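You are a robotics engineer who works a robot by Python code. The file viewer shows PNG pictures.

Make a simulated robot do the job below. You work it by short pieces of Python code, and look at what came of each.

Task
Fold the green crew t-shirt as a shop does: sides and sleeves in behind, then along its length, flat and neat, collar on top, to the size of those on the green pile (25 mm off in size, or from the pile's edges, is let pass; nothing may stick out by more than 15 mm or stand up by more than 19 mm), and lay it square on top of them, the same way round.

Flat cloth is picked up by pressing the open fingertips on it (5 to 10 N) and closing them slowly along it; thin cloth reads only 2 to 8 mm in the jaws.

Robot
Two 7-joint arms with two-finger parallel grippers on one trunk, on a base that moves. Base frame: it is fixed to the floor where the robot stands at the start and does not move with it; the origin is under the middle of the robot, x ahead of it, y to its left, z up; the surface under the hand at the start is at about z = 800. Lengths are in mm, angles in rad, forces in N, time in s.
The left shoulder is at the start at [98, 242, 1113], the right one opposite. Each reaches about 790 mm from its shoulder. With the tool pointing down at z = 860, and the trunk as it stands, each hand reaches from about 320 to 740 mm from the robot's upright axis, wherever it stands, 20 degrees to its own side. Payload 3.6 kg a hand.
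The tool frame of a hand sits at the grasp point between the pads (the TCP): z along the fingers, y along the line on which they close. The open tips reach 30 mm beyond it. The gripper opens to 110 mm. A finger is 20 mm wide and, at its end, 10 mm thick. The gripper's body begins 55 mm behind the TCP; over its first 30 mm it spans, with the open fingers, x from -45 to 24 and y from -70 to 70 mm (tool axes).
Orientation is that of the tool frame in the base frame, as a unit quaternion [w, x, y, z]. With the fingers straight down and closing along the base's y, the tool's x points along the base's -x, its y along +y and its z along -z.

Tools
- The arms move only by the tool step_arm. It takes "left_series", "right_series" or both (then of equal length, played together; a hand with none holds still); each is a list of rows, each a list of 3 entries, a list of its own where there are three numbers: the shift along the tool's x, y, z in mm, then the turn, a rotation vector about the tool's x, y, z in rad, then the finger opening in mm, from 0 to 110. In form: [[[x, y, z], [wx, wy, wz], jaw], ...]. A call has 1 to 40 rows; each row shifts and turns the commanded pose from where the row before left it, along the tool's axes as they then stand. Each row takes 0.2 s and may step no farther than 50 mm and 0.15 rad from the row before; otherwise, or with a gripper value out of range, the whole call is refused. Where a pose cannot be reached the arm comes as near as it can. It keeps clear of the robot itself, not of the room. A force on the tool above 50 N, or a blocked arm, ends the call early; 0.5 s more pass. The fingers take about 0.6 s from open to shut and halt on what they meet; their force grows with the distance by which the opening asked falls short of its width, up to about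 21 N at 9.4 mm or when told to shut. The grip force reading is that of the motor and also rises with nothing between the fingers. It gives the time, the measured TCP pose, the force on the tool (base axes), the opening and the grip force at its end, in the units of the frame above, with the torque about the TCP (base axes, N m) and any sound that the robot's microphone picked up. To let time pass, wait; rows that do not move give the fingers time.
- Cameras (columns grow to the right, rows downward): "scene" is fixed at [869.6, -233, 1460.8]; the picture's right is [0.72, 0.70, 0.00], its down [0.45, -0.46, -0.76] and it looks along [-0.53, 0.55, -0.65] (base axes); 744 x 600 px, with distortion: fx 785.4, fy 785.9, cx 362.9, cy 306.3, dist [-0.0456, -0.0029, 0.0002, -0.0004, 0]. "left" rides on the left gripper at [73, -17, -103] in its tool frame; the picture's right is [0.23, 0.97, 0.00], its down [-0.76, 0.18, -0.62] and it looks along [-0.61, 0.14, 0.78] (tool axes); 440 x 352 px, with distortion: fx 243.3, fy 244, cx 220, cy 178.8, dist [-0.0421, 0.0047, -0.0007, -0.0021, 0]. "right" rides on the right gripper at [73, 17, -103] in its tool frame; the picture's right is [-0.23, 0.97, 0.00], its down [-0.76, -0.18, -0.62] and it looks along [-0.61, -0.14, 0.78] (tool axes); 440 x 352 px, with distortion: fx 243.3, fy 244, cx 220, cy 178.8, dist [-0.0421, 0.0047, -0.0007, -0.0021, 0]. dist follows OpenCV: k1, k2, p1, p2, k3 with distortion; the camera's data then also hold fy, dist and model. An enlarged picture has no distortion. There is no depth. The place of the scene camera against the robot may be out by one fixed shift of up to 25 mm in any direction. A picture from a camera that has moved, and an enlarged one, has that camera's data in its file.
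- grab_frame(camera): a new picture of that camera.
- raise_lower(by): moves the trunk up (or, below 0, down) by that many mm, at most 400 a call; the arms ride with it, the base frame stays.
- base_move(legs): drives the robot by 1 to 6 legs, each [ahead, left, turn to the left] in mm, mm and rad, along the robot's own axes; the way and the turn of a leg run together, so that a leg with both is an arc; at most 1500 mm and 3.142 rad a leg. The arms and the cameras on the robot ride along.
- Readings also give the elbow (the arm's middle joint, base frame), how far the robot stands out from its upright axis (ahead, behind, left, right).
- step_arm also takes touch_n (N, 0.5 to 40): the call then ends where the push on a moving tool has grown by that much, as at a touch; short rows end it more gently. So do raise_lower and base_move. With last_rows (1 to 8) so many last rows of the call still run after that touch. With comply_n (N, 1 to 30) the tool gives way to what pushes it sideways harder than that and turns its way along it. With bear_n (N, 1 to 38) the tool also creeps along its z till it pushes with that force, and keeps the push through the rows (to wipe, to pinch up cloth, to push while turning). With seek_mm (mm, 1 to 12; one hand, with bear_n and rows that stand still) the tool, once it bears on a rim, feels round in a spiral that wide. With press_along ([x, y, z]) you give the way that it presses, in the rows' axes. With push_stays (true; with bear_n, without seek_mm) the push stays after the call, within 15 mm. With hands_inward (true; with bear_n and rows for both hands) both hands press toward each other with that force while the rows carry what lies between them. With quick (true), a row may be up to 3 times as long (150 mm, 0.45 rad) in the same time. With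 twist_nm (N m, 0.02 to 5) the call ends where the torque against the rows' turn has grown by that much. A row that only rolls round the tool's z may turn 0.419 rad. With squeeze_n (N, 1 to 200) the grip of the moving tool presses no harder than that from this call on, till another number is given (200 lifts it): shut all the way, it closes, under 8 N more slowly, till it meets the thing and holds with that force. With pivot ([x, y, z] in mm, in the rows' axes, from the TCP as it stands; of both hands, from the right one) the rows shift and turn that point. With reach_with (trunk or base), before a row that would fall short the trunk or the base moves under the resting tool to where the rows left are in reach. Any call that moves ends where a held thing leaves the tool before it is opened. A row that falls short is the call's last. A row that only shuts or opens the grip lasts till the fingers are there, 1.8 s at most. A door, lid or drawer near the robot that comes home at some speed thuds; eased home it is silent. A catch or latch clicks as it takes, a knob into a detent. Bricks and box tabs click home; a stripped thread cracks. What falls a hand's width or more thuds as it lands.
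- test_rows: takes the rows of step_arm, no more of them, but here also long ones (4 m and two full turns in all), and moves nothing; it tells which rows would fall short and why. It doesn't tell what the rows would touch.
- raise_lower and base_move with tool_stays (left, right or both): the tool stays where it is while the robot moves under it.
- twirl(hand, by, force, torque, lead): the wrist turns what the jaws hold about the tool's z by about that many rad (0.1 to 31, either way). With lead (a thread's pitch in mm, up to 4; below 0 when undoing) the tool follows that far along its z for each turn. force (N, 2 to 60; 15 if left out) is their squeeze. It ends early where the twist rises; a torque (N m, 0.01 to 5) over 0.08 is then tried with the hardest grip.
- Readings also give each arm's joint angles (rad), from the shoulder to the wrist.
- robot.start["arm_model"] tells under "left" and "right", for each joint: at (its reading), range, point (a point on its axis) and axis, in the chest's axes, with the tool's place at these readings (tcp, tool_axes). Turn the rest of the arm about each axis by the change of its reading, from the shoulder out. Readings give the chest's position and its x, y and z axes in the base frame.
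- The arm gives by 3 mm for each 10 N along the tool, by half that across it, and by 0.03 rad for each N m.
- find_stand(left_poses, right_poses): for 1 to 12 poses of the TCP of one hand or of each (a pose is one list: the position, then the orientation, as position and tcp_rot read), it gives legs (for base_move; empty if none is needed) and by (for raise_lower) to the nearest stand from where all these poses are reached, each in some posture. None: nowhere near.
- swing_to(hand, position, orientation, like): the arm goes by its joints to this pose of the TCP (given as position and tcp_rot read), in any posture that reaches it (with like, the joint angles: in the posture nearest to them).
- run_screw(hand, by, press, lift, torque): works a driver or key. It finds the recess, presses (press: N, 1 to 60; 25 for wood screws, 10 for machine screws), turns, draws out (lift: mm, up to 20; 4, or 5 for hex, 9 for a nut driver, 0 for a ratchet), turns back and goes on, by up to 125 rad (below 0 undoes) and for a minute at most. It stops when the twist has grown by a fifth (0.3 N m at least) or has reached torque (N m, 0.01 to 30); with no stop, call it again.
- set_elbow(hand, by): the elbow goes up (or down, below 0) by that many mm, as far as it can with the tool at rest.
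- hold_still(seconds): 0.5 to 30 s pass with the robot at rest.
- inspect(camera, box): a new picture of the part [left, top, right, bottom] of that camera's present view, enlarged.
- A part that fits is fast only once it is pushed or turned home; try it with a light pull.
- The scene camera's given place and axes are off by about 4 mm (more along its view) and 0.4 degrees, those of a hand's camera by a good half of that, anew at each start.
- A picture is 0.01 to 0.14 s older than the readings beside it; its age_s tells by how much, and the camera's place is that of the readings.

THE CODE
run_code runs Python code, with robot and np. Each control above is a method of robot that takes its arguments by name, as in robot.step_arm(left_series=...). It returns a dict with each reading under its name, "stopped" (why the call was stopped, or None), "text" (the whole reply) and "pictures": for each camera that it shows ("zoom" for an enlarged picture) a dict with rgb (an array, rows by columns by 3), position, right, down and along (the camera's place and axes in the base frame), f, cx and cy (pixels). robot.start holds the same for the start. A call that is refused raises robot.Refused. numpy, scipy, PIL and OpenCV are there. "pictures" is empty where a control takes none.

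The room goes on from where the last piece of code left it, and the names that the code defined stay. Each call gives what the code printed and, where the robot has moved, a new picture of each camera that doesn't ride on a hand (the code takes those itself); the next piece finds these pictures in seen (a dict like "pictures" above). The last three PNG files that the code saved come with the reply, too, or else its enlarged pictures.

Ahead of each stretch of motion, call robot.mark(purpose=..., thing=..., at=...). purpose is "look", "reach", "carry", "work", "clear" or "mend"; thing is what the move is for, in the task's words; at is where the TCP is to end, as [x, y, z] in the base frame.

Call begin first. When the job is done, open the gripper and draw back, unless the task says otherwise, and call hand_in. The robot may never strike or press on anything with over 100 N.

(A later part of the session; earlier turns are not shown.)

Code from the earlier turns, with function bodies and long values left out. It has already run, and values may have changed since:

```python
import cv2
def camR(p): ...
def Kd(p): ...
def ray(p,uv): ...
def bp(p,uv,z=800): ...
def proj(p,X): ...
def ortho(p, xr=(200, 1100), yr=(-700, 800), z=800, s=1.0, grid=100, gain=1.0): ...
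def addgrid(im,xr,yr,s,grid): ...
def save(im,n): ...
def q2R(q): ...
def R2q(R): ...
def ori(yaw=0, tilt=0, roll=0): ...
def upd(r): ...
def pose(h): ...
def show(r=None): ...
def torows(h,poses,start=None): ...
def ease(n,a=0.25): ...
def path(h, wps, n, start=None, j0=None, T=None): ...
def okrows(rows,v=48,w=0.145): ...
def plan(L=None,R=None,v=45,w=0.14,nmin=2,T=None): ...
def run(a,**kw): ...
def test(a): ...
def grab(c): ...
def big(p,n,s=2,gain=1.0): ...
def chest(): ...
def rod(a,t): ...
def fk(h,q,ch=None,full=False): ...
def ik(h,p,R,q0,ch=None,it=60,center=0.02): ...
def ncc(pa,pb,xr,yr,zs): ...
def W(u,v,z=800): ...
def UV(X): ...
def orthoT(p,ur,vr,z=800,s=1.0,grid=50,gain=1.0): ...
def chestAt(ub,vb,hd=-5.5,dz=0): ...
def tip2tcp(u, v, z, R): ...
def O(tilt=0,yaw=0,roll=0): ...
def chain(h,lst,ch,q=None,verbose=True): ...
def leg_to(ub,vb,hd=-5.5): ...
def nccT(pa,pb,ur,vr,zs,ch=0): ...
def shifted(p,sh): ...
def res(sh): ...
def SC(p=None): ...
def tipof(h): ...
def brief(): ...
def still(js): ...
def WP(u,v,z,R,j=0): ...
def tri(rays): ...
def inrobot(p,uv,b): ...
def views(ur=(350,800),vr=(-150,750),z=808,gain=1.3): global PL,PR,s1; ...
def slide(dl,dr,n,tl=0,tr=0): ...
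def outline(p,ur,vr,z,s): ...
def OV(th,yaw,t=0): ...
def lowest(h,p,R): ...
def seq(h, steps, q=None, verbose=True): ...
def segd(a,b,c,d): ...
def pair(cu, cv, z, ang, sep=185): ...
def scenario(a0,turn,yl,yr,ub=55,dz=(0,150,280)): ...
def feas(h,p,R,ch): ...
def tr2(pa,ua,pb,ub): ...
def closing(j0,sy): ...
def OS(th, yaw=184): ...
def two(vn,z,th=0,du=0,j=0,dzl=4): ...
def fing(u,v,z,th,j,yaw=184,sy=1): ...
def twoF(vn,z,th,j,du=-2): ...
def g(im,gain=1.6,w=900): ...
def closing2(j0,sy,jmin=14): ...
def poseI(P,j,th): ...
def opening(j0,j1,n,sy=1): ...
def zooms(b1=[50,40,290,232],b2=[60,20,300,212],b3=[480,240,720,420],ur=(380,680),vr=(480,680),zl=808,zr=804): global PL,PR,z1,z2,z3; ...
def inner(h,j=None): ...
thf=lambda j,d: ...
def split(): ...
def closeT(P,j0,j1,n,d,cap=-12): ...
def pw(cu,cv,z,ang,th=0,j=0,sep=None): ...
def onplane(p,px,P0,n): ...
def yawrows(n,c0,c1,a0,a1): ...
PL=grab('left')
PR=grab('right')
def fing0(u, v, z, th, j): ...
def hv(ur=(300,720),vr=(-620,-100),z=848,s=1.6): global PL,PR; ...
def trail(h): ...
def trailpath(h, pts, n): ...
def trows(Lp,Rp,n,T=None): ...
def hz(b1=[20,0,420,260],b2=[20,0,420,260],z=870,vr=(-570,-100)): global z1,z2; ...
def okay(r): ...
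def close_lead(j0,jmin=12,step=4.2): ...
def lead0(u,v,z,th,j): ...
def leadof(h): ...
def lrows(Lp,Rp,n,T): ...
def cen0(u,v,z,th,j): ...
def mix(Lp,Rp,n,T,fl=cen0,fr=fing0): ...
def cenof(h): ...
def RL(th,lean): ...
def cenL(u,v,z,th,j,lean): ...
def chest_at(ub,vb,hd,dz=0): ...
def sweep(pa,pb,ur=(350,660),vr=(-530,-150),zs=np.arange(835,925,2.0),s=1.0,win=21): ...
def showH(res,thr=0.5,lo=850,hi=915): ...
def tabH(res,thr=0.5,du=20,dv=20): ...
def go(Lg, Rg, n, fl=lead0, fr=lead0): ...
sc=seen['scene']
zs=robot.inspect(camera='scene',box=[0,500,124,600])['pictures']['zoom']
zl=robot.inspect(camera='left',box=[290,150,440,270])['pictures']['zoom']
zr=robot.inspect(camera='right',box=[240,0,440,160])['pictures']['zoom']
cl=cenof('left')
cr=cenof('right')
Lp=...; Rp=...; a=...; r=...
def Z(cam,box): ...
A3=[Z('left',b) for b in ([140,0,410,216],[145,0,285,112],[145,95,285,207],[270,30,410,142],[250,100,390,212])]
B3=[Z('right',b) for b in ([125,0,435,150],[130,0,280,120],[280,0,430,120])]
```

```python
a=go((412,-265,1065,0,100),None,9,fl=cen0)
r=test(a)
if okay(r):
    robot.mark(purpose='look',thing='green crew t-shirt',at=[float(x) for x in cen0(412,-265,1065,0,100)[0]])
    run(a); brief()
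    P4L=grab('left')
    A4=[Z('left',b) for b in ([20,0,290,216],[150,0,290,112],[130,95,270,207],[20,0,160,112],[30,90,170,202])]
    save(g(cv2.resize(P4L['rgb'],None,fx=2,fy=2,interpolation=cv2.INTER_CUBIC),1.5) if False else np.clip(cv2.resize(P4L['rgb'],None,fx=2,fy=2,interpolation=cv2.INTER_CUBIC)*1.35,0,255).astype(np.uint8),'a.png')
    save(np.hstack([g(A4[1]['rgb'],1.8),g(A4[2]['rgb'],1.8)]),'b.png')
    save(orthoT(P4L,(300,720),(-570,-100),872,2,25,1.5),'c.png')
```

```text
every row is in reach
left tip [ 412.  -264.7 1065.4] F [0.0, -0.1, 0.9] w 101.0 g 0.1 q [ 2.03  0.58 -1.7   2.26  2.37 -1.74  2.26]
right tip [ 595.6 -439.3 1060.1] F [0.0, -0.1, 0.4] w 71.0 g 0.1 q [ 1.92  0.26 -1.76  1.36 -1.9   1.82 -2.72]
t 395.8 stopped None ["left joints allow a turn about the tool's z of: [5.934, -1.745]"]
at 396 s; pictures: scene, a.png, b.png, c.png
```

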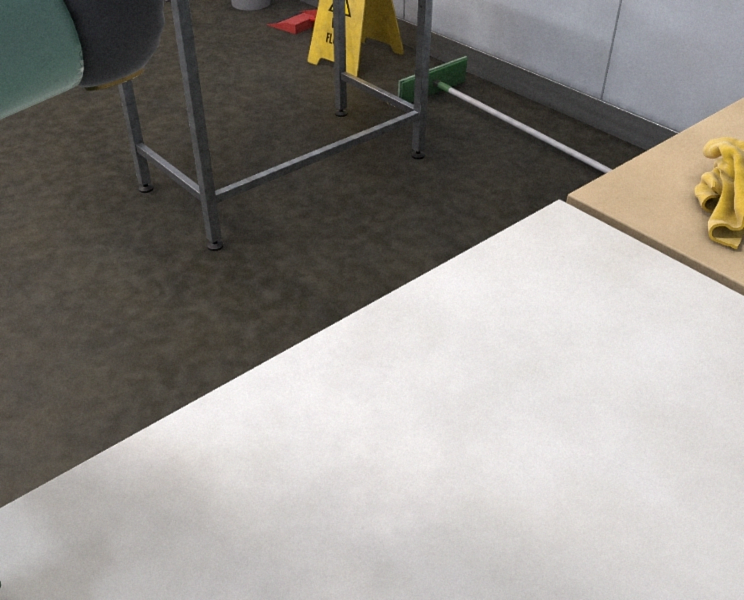

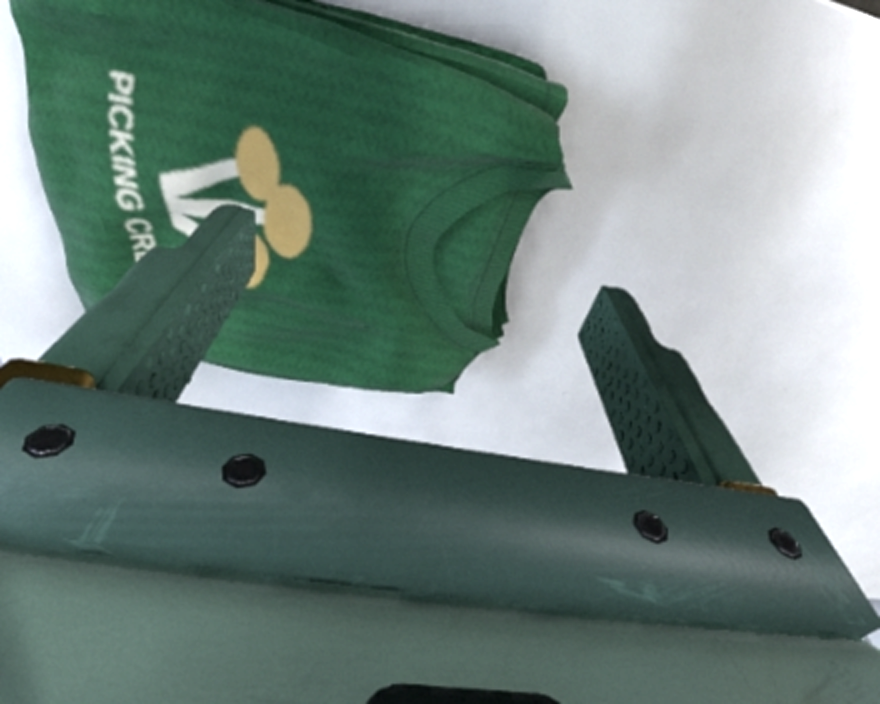

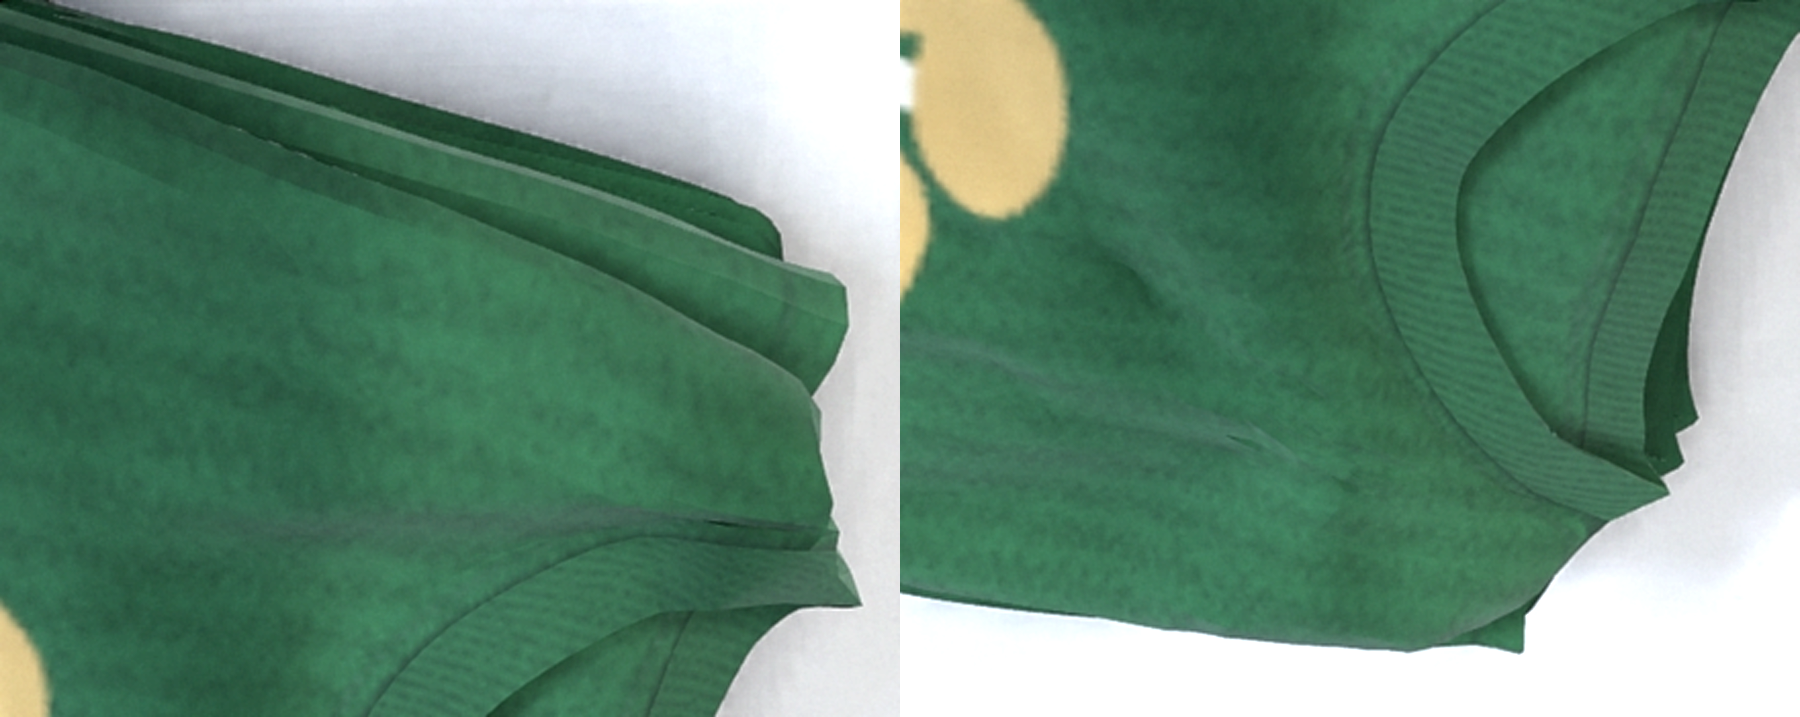

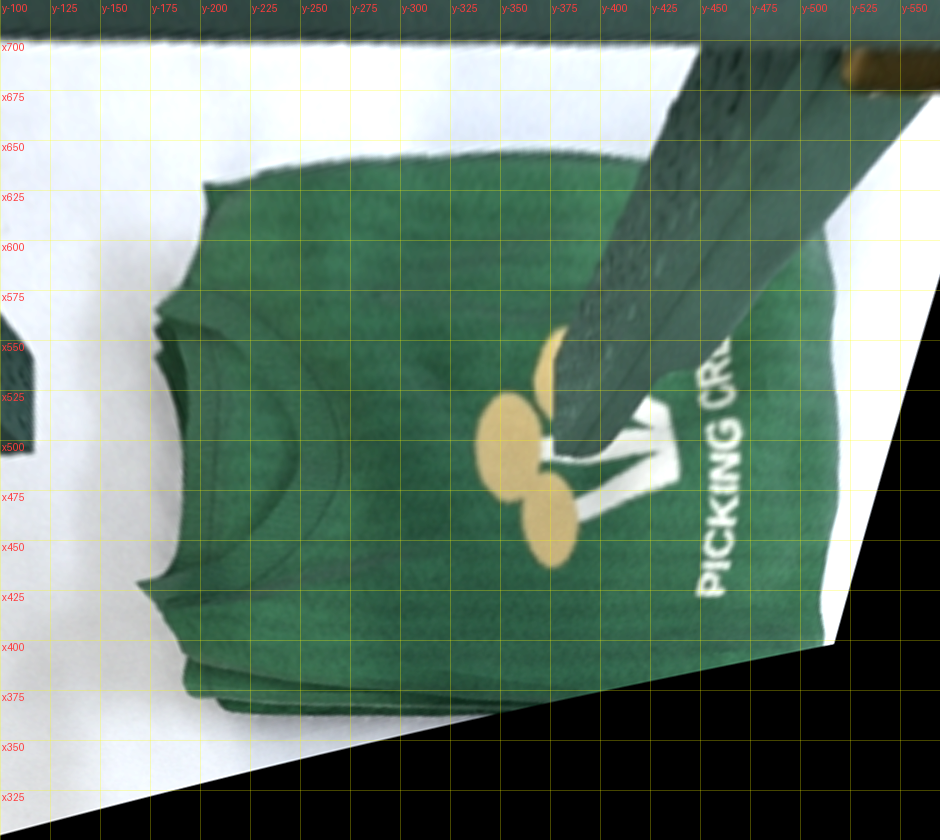

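```python
def comb(rs):
    us,vs=rs[0][:2]; Zs=np.array([r[2] for r in rs]); Cs=np.array([r[3] for r in rs]); k=Cs.argmax(0)
    return us,vs,np.take_along_axis(Zs,k[None],0)[0],Cs.max(0)
zs_=np.arange(840,925,1.5)
rs=[sweep(a_,b_,zs=zs_,win=16) for a_,b_ in ((A3[0],A4[0]),(A3[3],A4[1]),(A3[4],A4[2]),(A3[1],A4[3]),(A3[2],A4[4]))]
R4=comb(rs); save(showH(R4,0.55,860,910),'a.png'); tabH(R4,0.55,du=10,dv=15)
```

```text
-160  -175  -190  -205  -220  -235  -250  -265  -280  -295  -310  -325  -340  -355  -370  -385  -400  -415  -430  -445  -460  -475  -490  -505  -520
 650     .     .     .     .     .     .     .   855   856   877   882   874   879   880   879   876   873   867     .     .     .     .     .     .     .
 640     .     .     .     .     .     .     .     .   870   883   889   873   888   883   880   877   874   870     .     .     .     .     .   918     .
 630     .     .     .     .     .     .     .     .   877   886   894   879   898   885   882   879   877     .     .     .     .     .     .     .     .
 620     .     .     .     .     .     .     .     .   885   891   894   885   909   886   885   885   885     .     .     .     .     .     .     .     .
 610     .     .     .     .     .     .     .     .     .   900   900   924   924   900   882   883   853     .     .     .     .     .     .   870   868
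 600   850   859     .     .     .     .     .     .     .   909   916   877   924   910   882   882   859     .     .     .     .     .     .     .   870
 590   856   861   861   865     .     .     .     .     .     .   924   924   924   880   883   882     .     .     .     .     .     .     .   873     .
 580   859   861   861   867     .     .     .     .     .     .     .     .   883   883   883   882     .     .     .     .     .     .     .   876     .
 570   840   889   862   867     .     .     .     .     .     .     .   867   883   883   882   882     .     .     .     .     .   882   877   879   876
 560   877   891   904   868     .     .     .     .     .     .     .     .   885   883   883   883     .     .     .     .     .   891   879   879     .
 550     .   924     .   871   871     .     .     .     .     .     .     .   888   886   885     .     .     .     .     .     .   891   880   880     .
 540   841   843     .     .   871   871   873     .     .     .     .     .   888   883   885     .     .     .     .     .   883   885   879   882     .
 530   844   894   849     .   871   871   873   873     .     .   886     .   877   879   880     .     .     .     .   879   885   891   886     .     .
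 520   867   891   889     .   871   871   871   873     .     .   888     .   880   879   879     .     .     .   877   880   886   892   889     .     .
 510   871   859   891     .   874   871   871   873     .   913     .   898   882   880   879     .     .     .   879   883   888   892   888     .     .
 500   874   862   862     .   876   871   871   874   874   885   919   883   883   880   879     .     .   880   883   888   891   891   888     .     .
 490     .   864   864   865   876   876   874   874   874   874   888   885   885   882   879     .   898   886   886   888   889   889   885   871   871
 480     .   864   864   865   877   879   877   876   876   882   888   886   886   883   880   879   886   888   889   889   889   888   883   871   856
 470     .   864   865     .   879   883   880   877   877   882   886   888   888   886   883   883   886   889   889   889   888   888   883   859   856
 460   850   864   864     .   880   883   883   879   879   880   885   888   888   888   886   886   889   891   889   888   886   886   883   858     .
 450   858   864   864     .   880   883   879   877   879   880   883   888   888   888   888   888   889   891   886   885   883   885   880     .     .
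 440   877   865   864     .   879   882   880   879   880   883   888   889   889   889   889   889   888   888   883   882   882   882   876   874     .
 430   877   879   865   873   882   882   880   880   891   891   891   889   889   889   888   888   885   885   879   879   879   877   871     .     .
 420     .   885   870   880   885   894   891   891   892   891   889   888   885   886   886   883   882   877   877   877   876   874   870     .     .
 410     .   891   892   894   894   892   891   891   888   886   885   883   883   883   882   880   879   877   876   876   874   873   870     .     .
 400     .     .   894   891   891   891   888   888   886   885   883   883   882   880   880   880   880   880   877   877   883   880   877     .     .
 390     .     .   891   867   876   882   886   886   886   886   886   886   886   885   883   883   883   883   883   885   885   894     .     .     .
 380     .     .   859   841     .   870   876   874   886   886   885   886   886   867   898   918   924   924     .     .     .     .     .     .     .
 370     .     .   858   840   840   840   840   850   850   864   861   861   861   858     .     .     .     .     .     .     .     .     .     .     .
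 360     .     .   856   840   840   840   840   850   849   847   844   858   855     .     .     .     .     .     .     .     .     .     .     .     .
at 396 s; pictures: a.png
```

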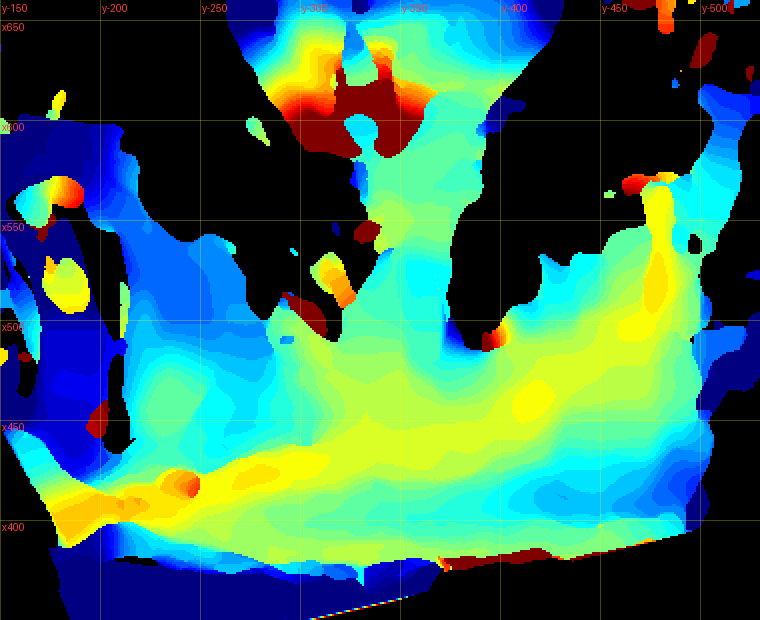

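```python
c=cenof('left')
Lp=[(c[0],c[1],c[2],0,100),(425,-226,950,0,40),(424,-222,908,0,34),(418,-222,888,0,34),(408,-222,869,0,34),(400,-222,865,0,34),(397,-222,880,0,34),(402,-212,925,0,50),(410,-185,1010,0,100)]
a=mix(Lp,None,32,[0,4.5,6.5,8.2,10.2,12,13.6,15.5,19],fl=cen0)
r=test(a)
h='left'; print(np.round([np.linalg.norm(x[0]) for x in a[h+'_series']],0), np.round([x[2] for x in a[h+'_series']]))
if okay(r):
    robot.mark(purpose='work',thing='green crew t-shirt',at=[float(x) for x in cen0(400,-222,865,0,34)[0]])
    run(a); brief()
    P5L=grab('left')
    A5=[Z('left',b) for b in ([0,0,270,216],[100,0,260,128],[90,95,250,223])]
    save(np.clip(cv2.resize(P5L['rgb'],None,fx=2,fy=2,interpolation=cv2.INTER_CUBIC)*1.35,0,255).astype(np.uint8),'a.png')
    save(np.hstack([g(A5[1]['rgb'],1.8),g(A5[2]['rgb'],1.8)]),'b.png')
    save(orthoT(P5L,(300,720),(-570,-100),872,2,25,1.5),'c.png')
```

```text
every row is in reach
[ 6.  8. 10. 12. 14. 16. 17. 18. 18. 17. 17. 13. 10.  9.  9.  9.  6.  4.
  4.  3.  8. 11. 18. 20. 18. 16. 14. 12. 11.  9.  7.  5.] [ 96.  91.  85.  78.  70.  61.  53.  46.  41.  38.  35.  34.  34.  34.
  34.  34.  34.  34.  34.  34.  34.  35.  41.  49.  57.  65.  73.  80.
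  87.  92.  97. 100.]
left tip [ 409.5 -185.1 1010.6] F [0.1, -0.2, 0.7] w 100.3 g 0.0 q [ 1.89  0.89 -1.77  2.43  2.16 -1.74  2.15]
right tip [ 595.5 -439.2 1060.2] F [0.0, 0.3, 0.2] w 71.0 g 0.1 q [ 1.92  0.26 -1.76  1.36 -1.9   1.82 -2.72]
t 402.5 stopped None ["left joints allow a turn about the tool's z of: [5.76, -1.222]"]
at 403 s; pictures: scene, a.png, b.png, c.png
```

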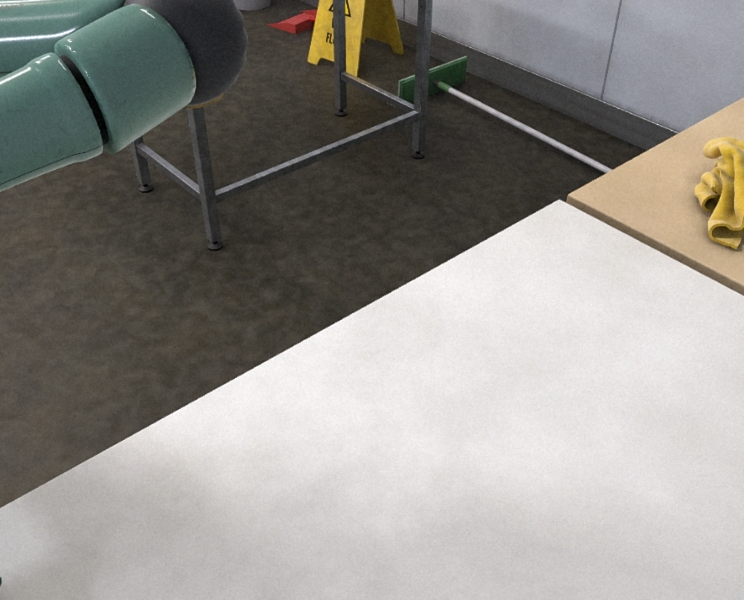

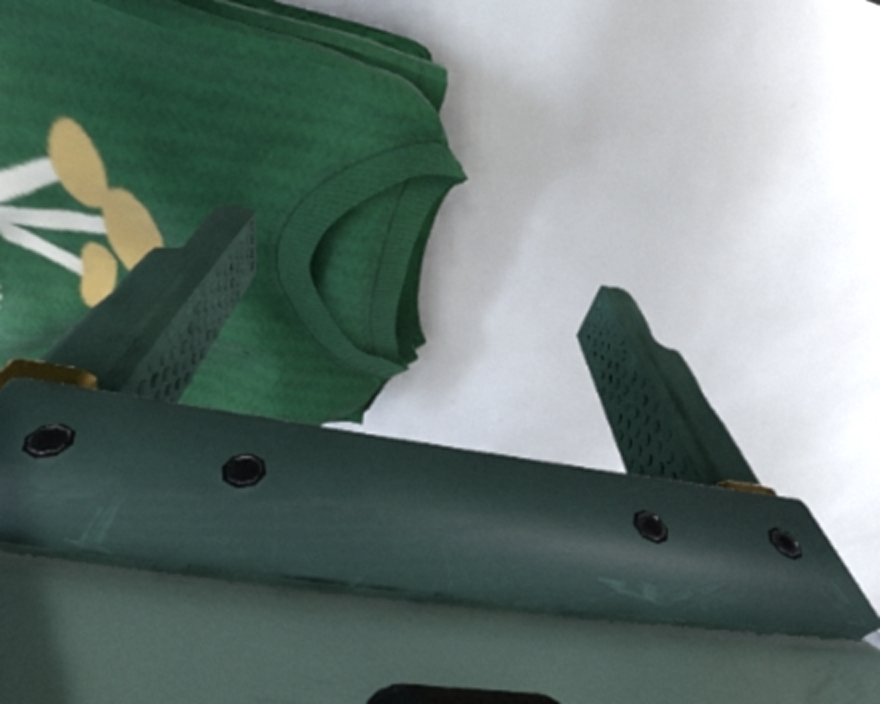

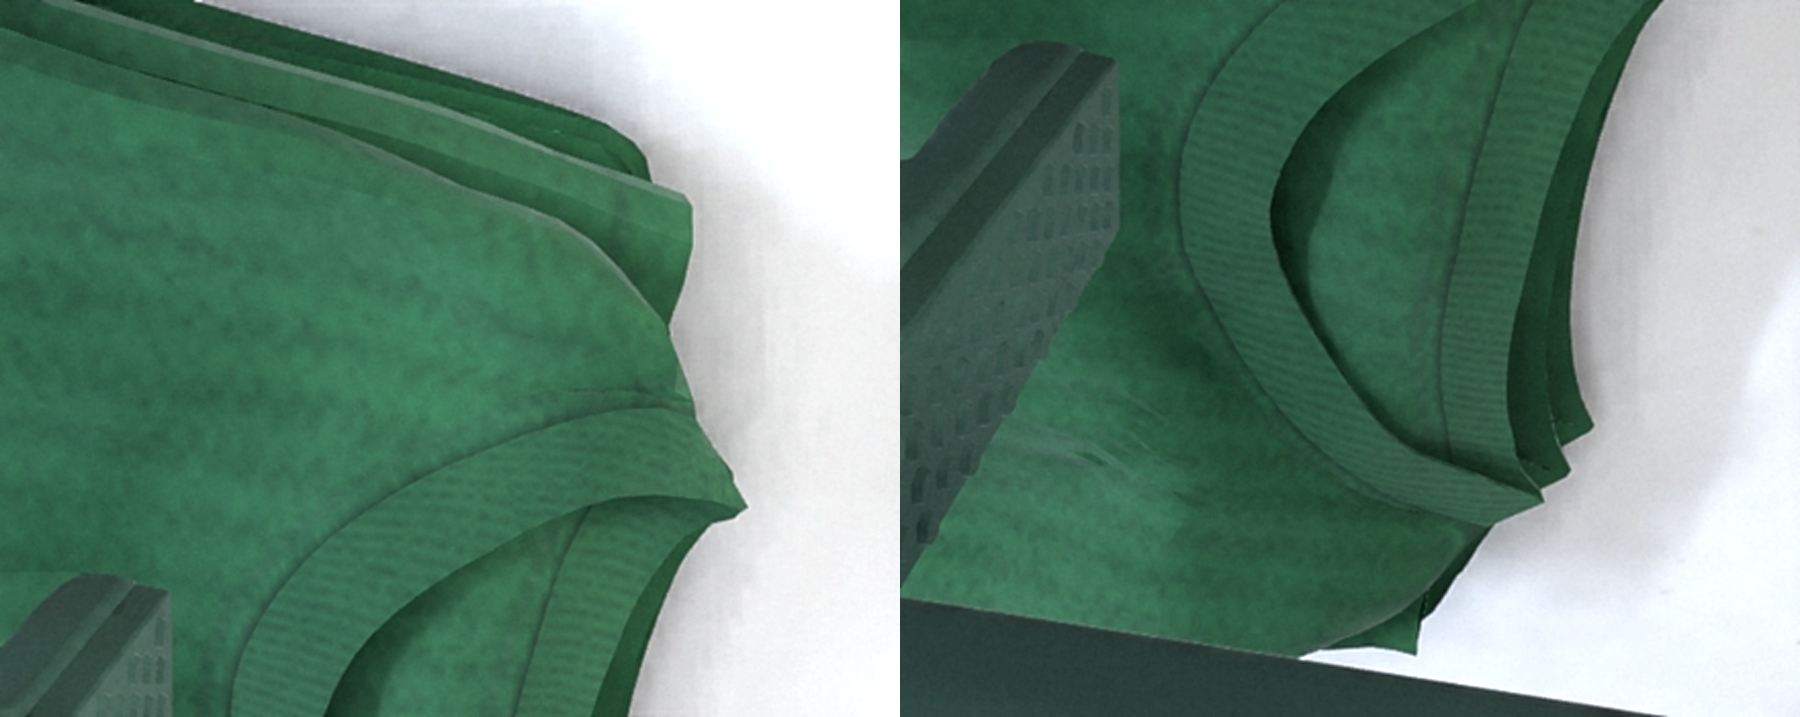

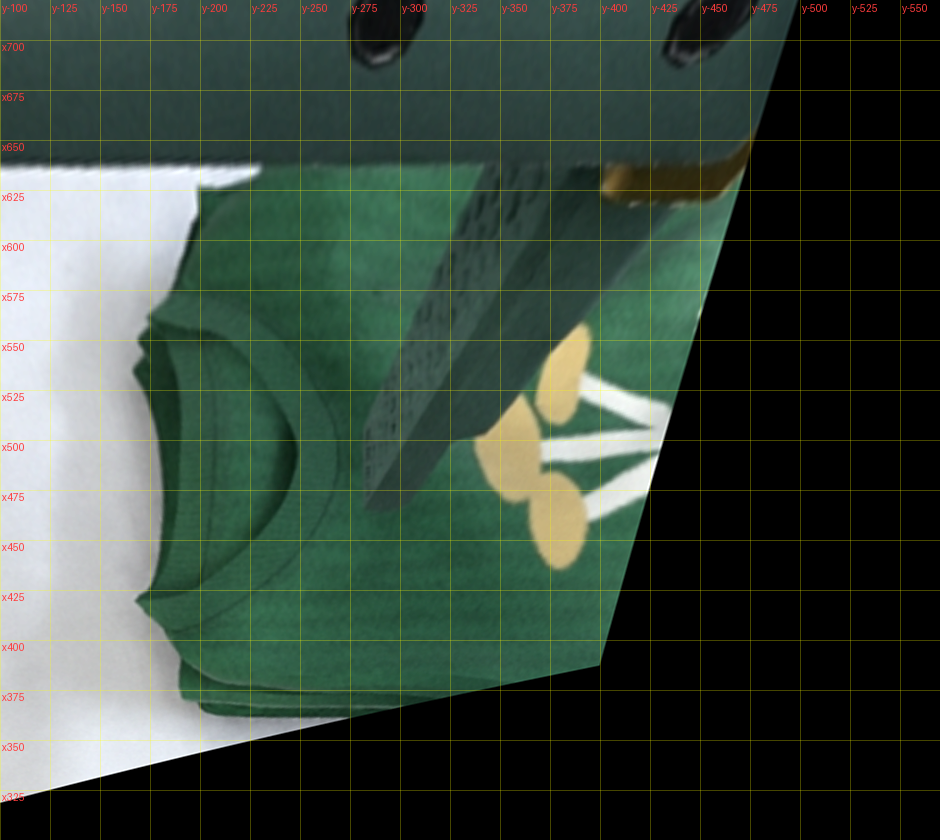

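```python
c=cenof('left')
Lp=[(c[0],c[1],c[2],0,100),(520,-228,975,0,60),(598,-250,915,0,36),(607,-251,875,0,34),(609,-248,858,0,34),(613,-239,856,0,34),(616,-231,857,0,34),(616,-228,875,0,34),(600,-226,925,0,55),(555,-215,1000,0,100)]
a=mix(Lp,None,34,[0,3.6,7,9.3,11.2,13,14.8,16.4,18.4,22],fl=cen0)
r=test(a)
h='left'; print(np.round([np.linalg.norm(x[0]) for x in a[h+'_series']],0), np.round([x[2] for x in a[h+'_series']]))
if okay(r):
    robot.mark(purpose='work',thing='green crew t-shirt',at=[float(x) for x in cen0(616,-231,857,0,34)[0]])
    run(a); brief()
    P6L=grab('left')
    A6=[Z('left',b) for b in ([0,0,270,216],[110,0,270,128])]
    save(np.clip(cv2.resize(P6L['rgb'],None,fx=2,fy=2,interpolation=cv2.INTER_CUBIC)*1.35,0,255).astype(np.uint8),'a.png')
    save(g(A6[1]['rgb'],1.8),'b.png')
    save(orthoT(P6L,(450,720),(-470,-100),865,2.5,25,1.5),'c.png')
```

```text
every row is in reach
[ 8. 10. 13. 15. 18. 20. 21. 23. 27. 28. 25. 19. 16. 15. 12.  9.  6.  4.
  5.  4.  4.  3.  9. 13. 21. 23. 18. 16. 14. 12. 10.  9.  7.  5.] [ 97.  94.  89.  84.  78.  72.  65.  59.  52.  45.  39.  36.  35.  34.
  34.  34.  34.  34.  34.  34.  34.  34.  34.  35.  43.  53.  62.  70.
  77.  83.  89.  94.  97. 100.]
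left tip [ 555.7 -214.7  999.6] F [0.1, 0.0, 1.0] w 100.1 g 0.0 q [ 1.79  0.67 -1.72  1.82  2.18 -1.77  1.78]
right tip [ 595.6 -439.2 1060.2] F [0.3, 0.2, 0.3] w 71.0 g 0.1 q [ 1.92  0.26 -1.76  1.36 -1.9   1.82 -2.72]
t 409.7 stopped None ["left joints allow a turn about the tool's z of: [5.411, -1.745]"]
at 410 s; pictures: scene, a.png, b.png, c.png
```

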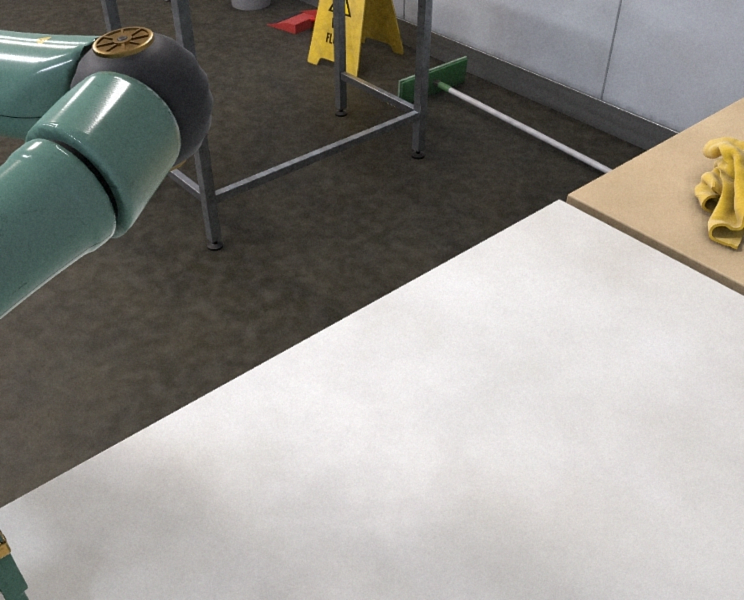

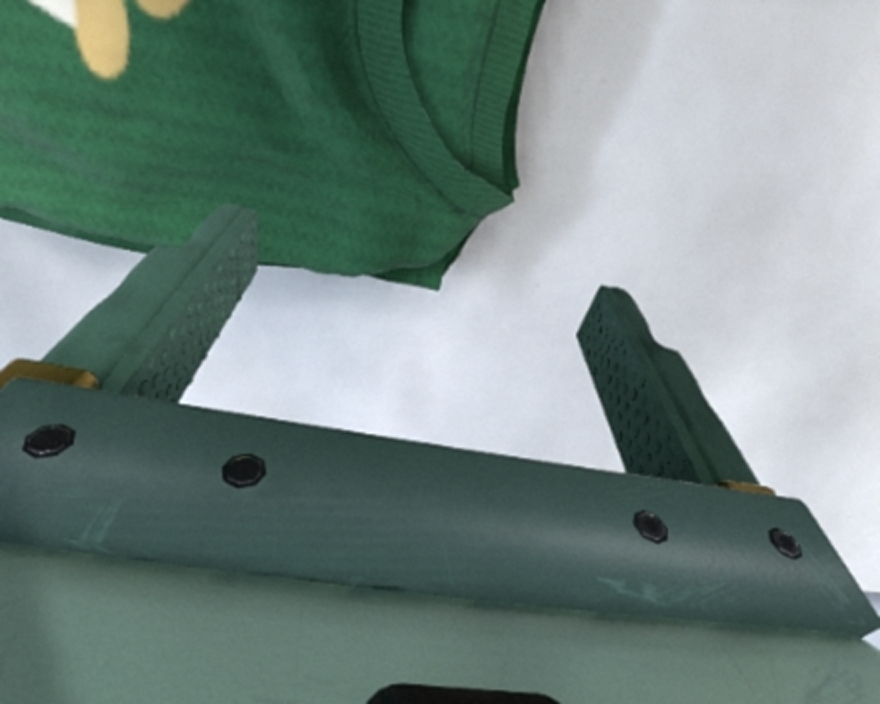

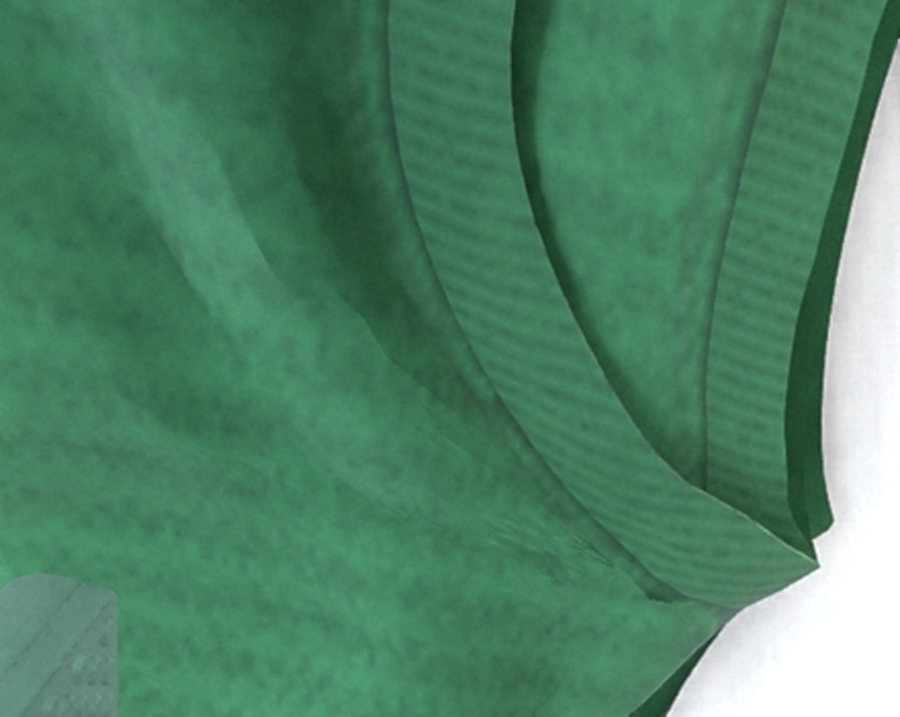

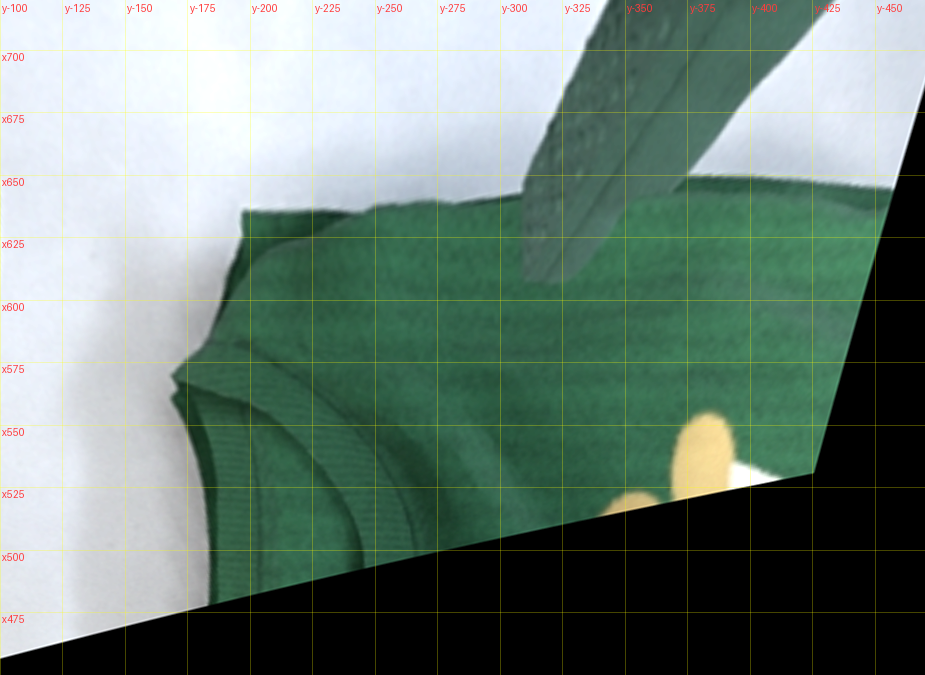

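```python
a=go((400,-345,1110,0,100),None,10,fl=cen0)
r=test(a)
if okay(r):
    robot.mark(purpose='clear',thing='green crew t-shirt',at=[float(x) for x in cen0(400,-345,1110,0,100)[0]])
    run(a); brief()
    P7L=grab('left'); P7R=grab('right')
    A7=[Z('left',b) for b in ([90,0,350,208],[200,20,340,132],[190,100,330,212],[100,0,240,112],[100,90,240,202])]
    B7=[Z('right',b) for b in ([125,0,435,150],[130,0,280,120],[280,0,430,120])]
    save(g(A7[0]['rgb'],1.7),'a.png')
    save(np.hstack([orthoT(A7[0],(320,700),(-560,-130),872,2,25,1.5),orthoT(B7[0],(320,700),(-560,-130),867,2,25,1.3)]),'b.png')
    rs=[sweep(a_,b_,zs=zs_,win=16) for a_,b_ in ((A7[0],A6[0]),(A7[2],A6[1]),(A7[2],A6[0]),(A7[1],A5[1]),(A7[0],A5[0]),(A7[3],A3[1]),(A7[4],A3[2]))]
    R7=comb(rs[:5]); save(showH(R7,0.55,860,910),'c.png'); tabH(R7,0.55,du=10,dv=15)
```

```text
every row is in reach
left tip [ 399.6 -346.5 1110.2] F [0.0, 0.0, 0.8] w 100.1 g 0.1 q [ 2.13  0.3  -1.64  2.06  2.51 -1.72  2.32]
right tip [ 595.4 -439.4 1060.2] F [0.1, -0.1, 0.3] w 71.0 g 0.1 q [ 1.92  0.26 -1.76  1.36 -1.9   1.81 -2.72]
t 412.1 stopped None ["left joints allow a turn about the tool's z of: [6.109, -1.396]"]
      -160  -175  -190  -205  -220  -235  -250  -265  -280  -295  -310  -325  -340  -355  -370  -385  -400  -415  -430  -445  -460  -475  -490  -505  -520
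 650   877     .   858   859   861   870   874   874   871   867     .     .     .     .     .   871   870   868   867   865   867     .     .     .     .
 640     .   840   856   859   862   870   879   879   874   868   864     .     .     .   874   873   871   870   868   868   862     .     .     .     .
 630     .   844   843   846   864   867   879   879   874   867   868     .     .     .   877   876   876   874   874   874   858     .     .     .     .
 620     .   849   844   844   867   868   879   879   876   873     .     .   876   876   879   880   880   880   882   844   864     .     .     .     .
 610     .   853   849   847     .   876   880   874   873   874   840     .   876   847   883   880   877   879   882   874     .     .     .     .     .
 600     .   852   853     .   870   877   877   876   871   871   871   874   850   880   846   846   879   877   882     .     .     .     .     .     .
 590     .   853   856     .   904   876   877   876   873   873   874   849   847   883   885   883   846   844   880     .     .     .     .     .     .
 580     .   861   858   871   876   877   879   874   876   877   877   877   882   885   886   885   886   846   850     .     .     .     .     .     .
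 570     .     .   862   865   876   877   879   876   876   879   880   882   883   885   886   885   886   886   850     .     .     .     .     .     .
 560     .     .   871   876   885   876   879   882   877   879   882   883   885   886   886   885   886   888   849     .     .     .     .     .     .
 550     .     .     .   868   870   876   879   880   879   877   880   882   883   883   885   880   886   888   879     .     .     .     .     .     .
 540     .     .     .   868   871   846   871   879     .   877   879   882   883   882   882   880   883   865   862     .     .     .     .     .     .
 530     .   840     .     .   871   870   871   913   883   882   877   880   882   880   880   882   867   865   867     .     .     .     .     .     .
 520     .   840   892     .   871   870   861   913   882   883   879   877   880   879   880     .   868   867     .     .     .     .     .     .     .
 510     .   841   895   894   873   870   871   900   882   883   880   876     .     .   877   856   847   850   880     .     .     .     .     .     .
 500   840   843   897   897   874   871   873   874   909     .     .   903   904     .   907   862   856     .     .     .     .     .     .     .     .
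 490   841   841   843   897   874   873   876   876     .     .     .     .   903     .   876   873   877     .     .     .     .     .     .     .     .
 480   843   844   846   897   876   879   877   877     .     .     .   885   885   882   880   882   888   889     .     .     .     .     .     .     .
 470   841   843   844   895   883   885   882   879     .     .     .   886   885   886   883   886   891   886     .     .     .     .     .     .     .
 460   841   841   843   895   889   889   885     .     .     .   841   888   885   888   886   889   894     .     .     .     .     .     .     .     .
 450   846   843     .   894   891   891   885     .     .   841   840   862   886   888   889   891   894     .     .     .     .     .     .     .     .
 440   913   847     .     .   894   892     .     .     .   864   843   873   886   886   889   889   886     .     .     .     .     .     .     .     .
 430   913     .     .   895   897   894     .     .     .     .   844   886   864   886   888   889   840   840     .     .     .     .     .     .     .
 420   865   867   897   900   898   897     .     .     .     .     .   844   856   846   885   847   858     .     .     .     .     .     .     .     .
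 410   865   868   874   901   900     .     .     .     .     .     .   879   855   844   843   846   879     .     .     .     .     .     .     .     .
 400   868   874   876     .   840     .     .     .     .     .     .   844     .   856   840     .     .   847     .     .     .     .     .     .     .
 390     .   874   858   862   846   850   840   840   840   840   850   850   865   856   841   882     .     .     .     .     .     .     .     .     .
 380     .   858   858   864   846   856   856   846   843   861   874   859   886     .     .     .     .     .     .     .     .     .     .     .     .
 370     .   856   856   840   840   846   841   852   840   840     .     .     .     .     .     .     .     .     .     .     .     .     .     .     .
 360   840   855   840   840   840   844   850   852   882     .     .     .     .     .     .     .     .     .     .     .     .     .     .     .     .
at 412 s; pictures: scene, a.png, b.png, c.png
```

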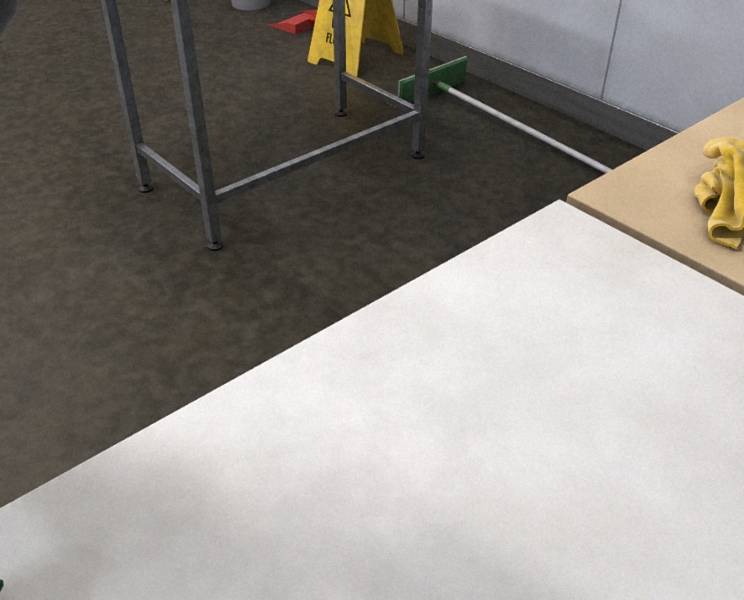

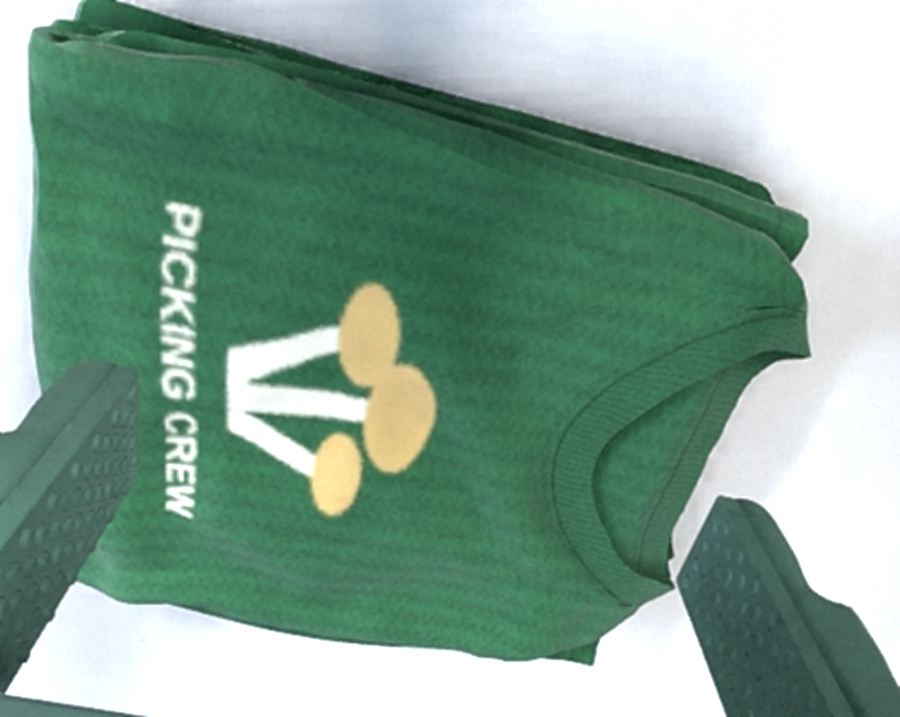

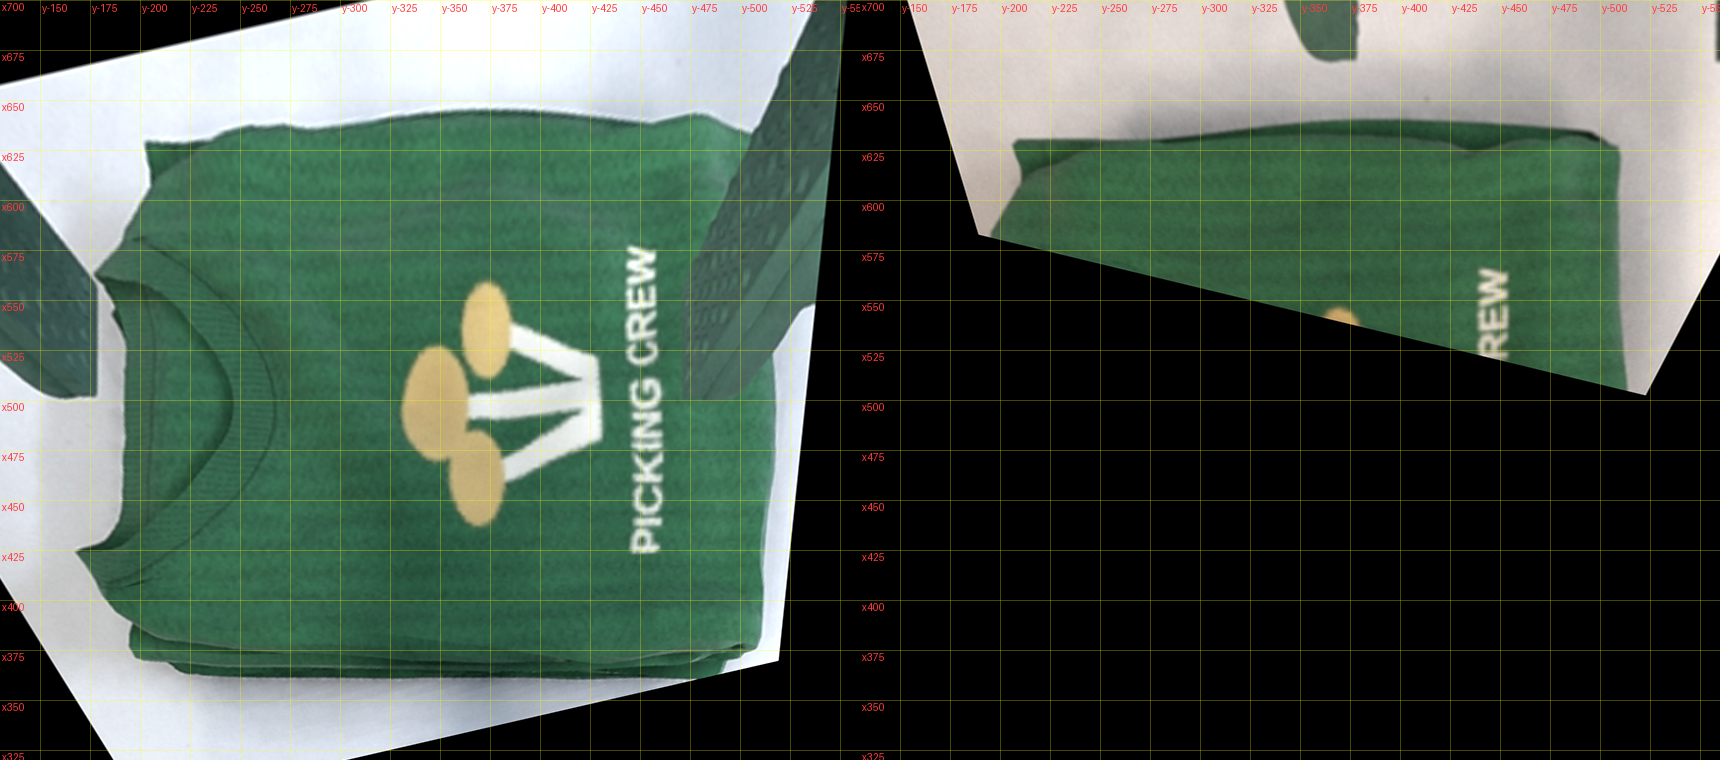

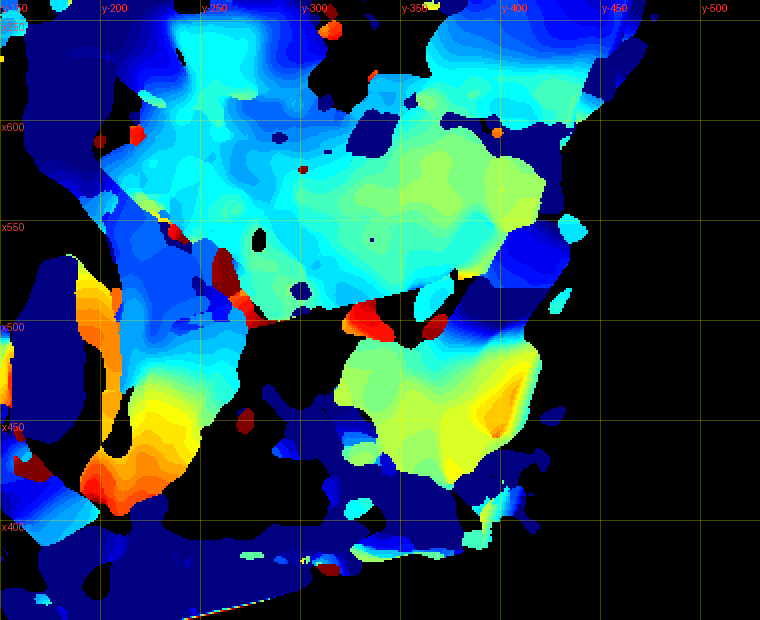

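```python
a=go((400,-215,1040,0,100),None,8,fl=cen0)
r=test(a)
if okay(r):
    robot.mark(purpose='look',thing='green crew t-shirt',at=[float(x) for x in cen0(400,-215,1040,0,100)[0]])
    run(a); brief()
    P8L=grab('left')
    A8=[Z('left',b) for b in ([0,0,280,224],[130,10,270,122],[110,100,250,212],[0,0,160,128])]
    save(np.hstack([g(A7[1]['rgb'],1.8),g(A8[1]['rgb'],1.8)]),'a.png')
    rs=[sweep(a_,b_,zs=zs_,win=14) for a_,b_ in ((A7[0],A8[0]),(A7[1],A8[1]),(A7[2],A8[2]),(A7[0],A8[3]),(A7[3],A8[3]))]
    R8=comb(rs); save(showH(R8,0.55,860,910),'c.png'); tabH(R8,0.55,du=10,dv=15)
    save(orthoT(A8[0],(320,700),(-560,-130),872,2,25,1.5),'b.png')
```

```text
every row is in reach
left tip [ 398.7 -214.1 1040.1] F [0.2, 0.1, 0.9] w 100.1 g 0.1 q [ 2.    0.77 -1.75  2.42  2.28 -1.72  2.23]
right tip [ 595.5 -439.2 1060.2] F [0.0, -0.1, 0.1] w 71.0 g 0.1 q [ 1.92  0.26 -1.75  1.36 -1.9   1.82 -2.72]
t 414.1 stopped None ["left joints allow a turn about the tool's z of: [5.934, -1.396]"]
      -160  -175  -190  -205  -220  -235  -250  -265  -280  -295  -310  -325  -340  -355  -370  -385  -400  -415  -430  -445  -460  -475  -490  -505  -520
 650     .     .   861   862   865   870   874   873   871   871   871   871   871   871   871     .     .     .     .     .     .     .     .     .     .
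 640     .   840   861   862   867   867   883   879   876   876   876   874   874   874   873     .     .     .     .     .     .     .     .     .     .
 630     .   843   859   861   867   867   886   883   879   882   882   876   877   879     .     .     .     .     .     .     .     .     .     .     .
 620   840   849   846     .   870   871   888   883   880   882   882   880   880   882     .     .     .     .     .     .     .     .     .   870     .
 610   840   853   852     .   865   879   883   879   874   876   876   876   877     .     .     .     .     .     .     .     .     .     .     .     .
 600   840   856   856     .   871   879   898   877   874   874   874   874   877     .     .     .     .     .     .     .     .     .     .     .     .
 590   909   852   859   867   874   877   880   877   874   874   876   879   886     .     .     .     .     .     .     .     .     .     .     .     .
 580     .   855   861   873   876   880   880   877   876   880   882   882   885     .     .     .     .     .     .     .   882     .     .     .     .
 570     .     .   865   873   876   877   882   882     .   880   883   885     .     .     .     .     .     .     .   883   882     .     .     .     .
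 560     .     .   870   873   874   874   879   882   879   880   883   886     .     .     .     .     .     .   885   883   882     .   844     .     .
 550     .     .     .   876   873   874   879   880   880   880   882   895     .     .     .     .     .     .   883   882   882     .     .     .     .
 540     .     .     .   864   873   871   885   882     .   880   879   883     .     .     .     .   880   874   883   882   882     .     .     .     .
 530     .   840   889     .   871   871   871   888     .   880   880     .     .   904     .     .   885   880   882   882   883     .     .     .     .
 520     .   840   894     .   871   870   870   891   883   882   880     .   867     .     .   862   882   880   882   882   885     .     .   840     .
 510     .   843   898   898   873   870   870   871   883   882     .     .   871     .     .   873   882   883   882   883   886     .   861     .     .
 500   840   846   901   901   874   871   871   871   874   883     .     .     .     .   885   880   883   883   885   885   886     .     .     .     .
 490   849   847   847   903   874   873   873   871   873   880   883     .   921     .   880   885   885   885   886   885   886     .     .     .     .
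 480   903   850   849   901   876   877   874   873   873   877     .     .     .     .   882   882   882   885   885   885   886     .     .     .     .
 470   840   849   849   900   879   880   877   876   874   876   879   871     .   885   882   882   882   882   885   886   885     .     .     .     .
 460   840   847   847   871   880   882   879   877   877   877   880   885   889   886   885   883   883   885   885   885   885     .     .     .     .
 450   844   846   849   898   880   882   880   879   879   877   880   885   889   888   886   886   886   886   883   883   882     .     .     .     .
 440   864   852     .   873   882   882   880   880   879   879   880   885   888   888   886   886   886   885   882   882   880     .     .     .     .
 430   870   858   865   877   882   882   882   880   880   882   880   885   885   888   888   886   885   882   877   877   876     .     .     .     .
 420   871   873   874   879   882   882   880   880   882   880   880   882   883   886   885   883   880   877   876   876   870     .     .     .     .
 410   871   876   879   880   880   880   879   879   880   879   877   880   882   883   882   880   877   876   876   874   861   840     .     .     .
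 400   840   877   880   882   880   879   879   880   882   880   880   880   882   882   880   880   879   880   879   877   861     .     .     .     .
 390   840   879   856   865   882   880   880   885   885   885   885   885   885   885   883   883   885   883   883   867     .     .     .     .     .
 380     .   858   858   870   876   874   879   883   886   886   886   888   888   888   886   885   924   919   883     .     .     .     .     .     .
 370     .   856   856   840   840   841   840   840   849   862   879   882   879   849   906   877     .     .     .     .     .     .     .     .     .
 360   852   856   840   840   840   841   840   840   847   840   840   840   846     .     .     .     .     .     .     .     .     .     .     .     .
at 414 s; pictures: scene, a.png, c.png, b.png
```

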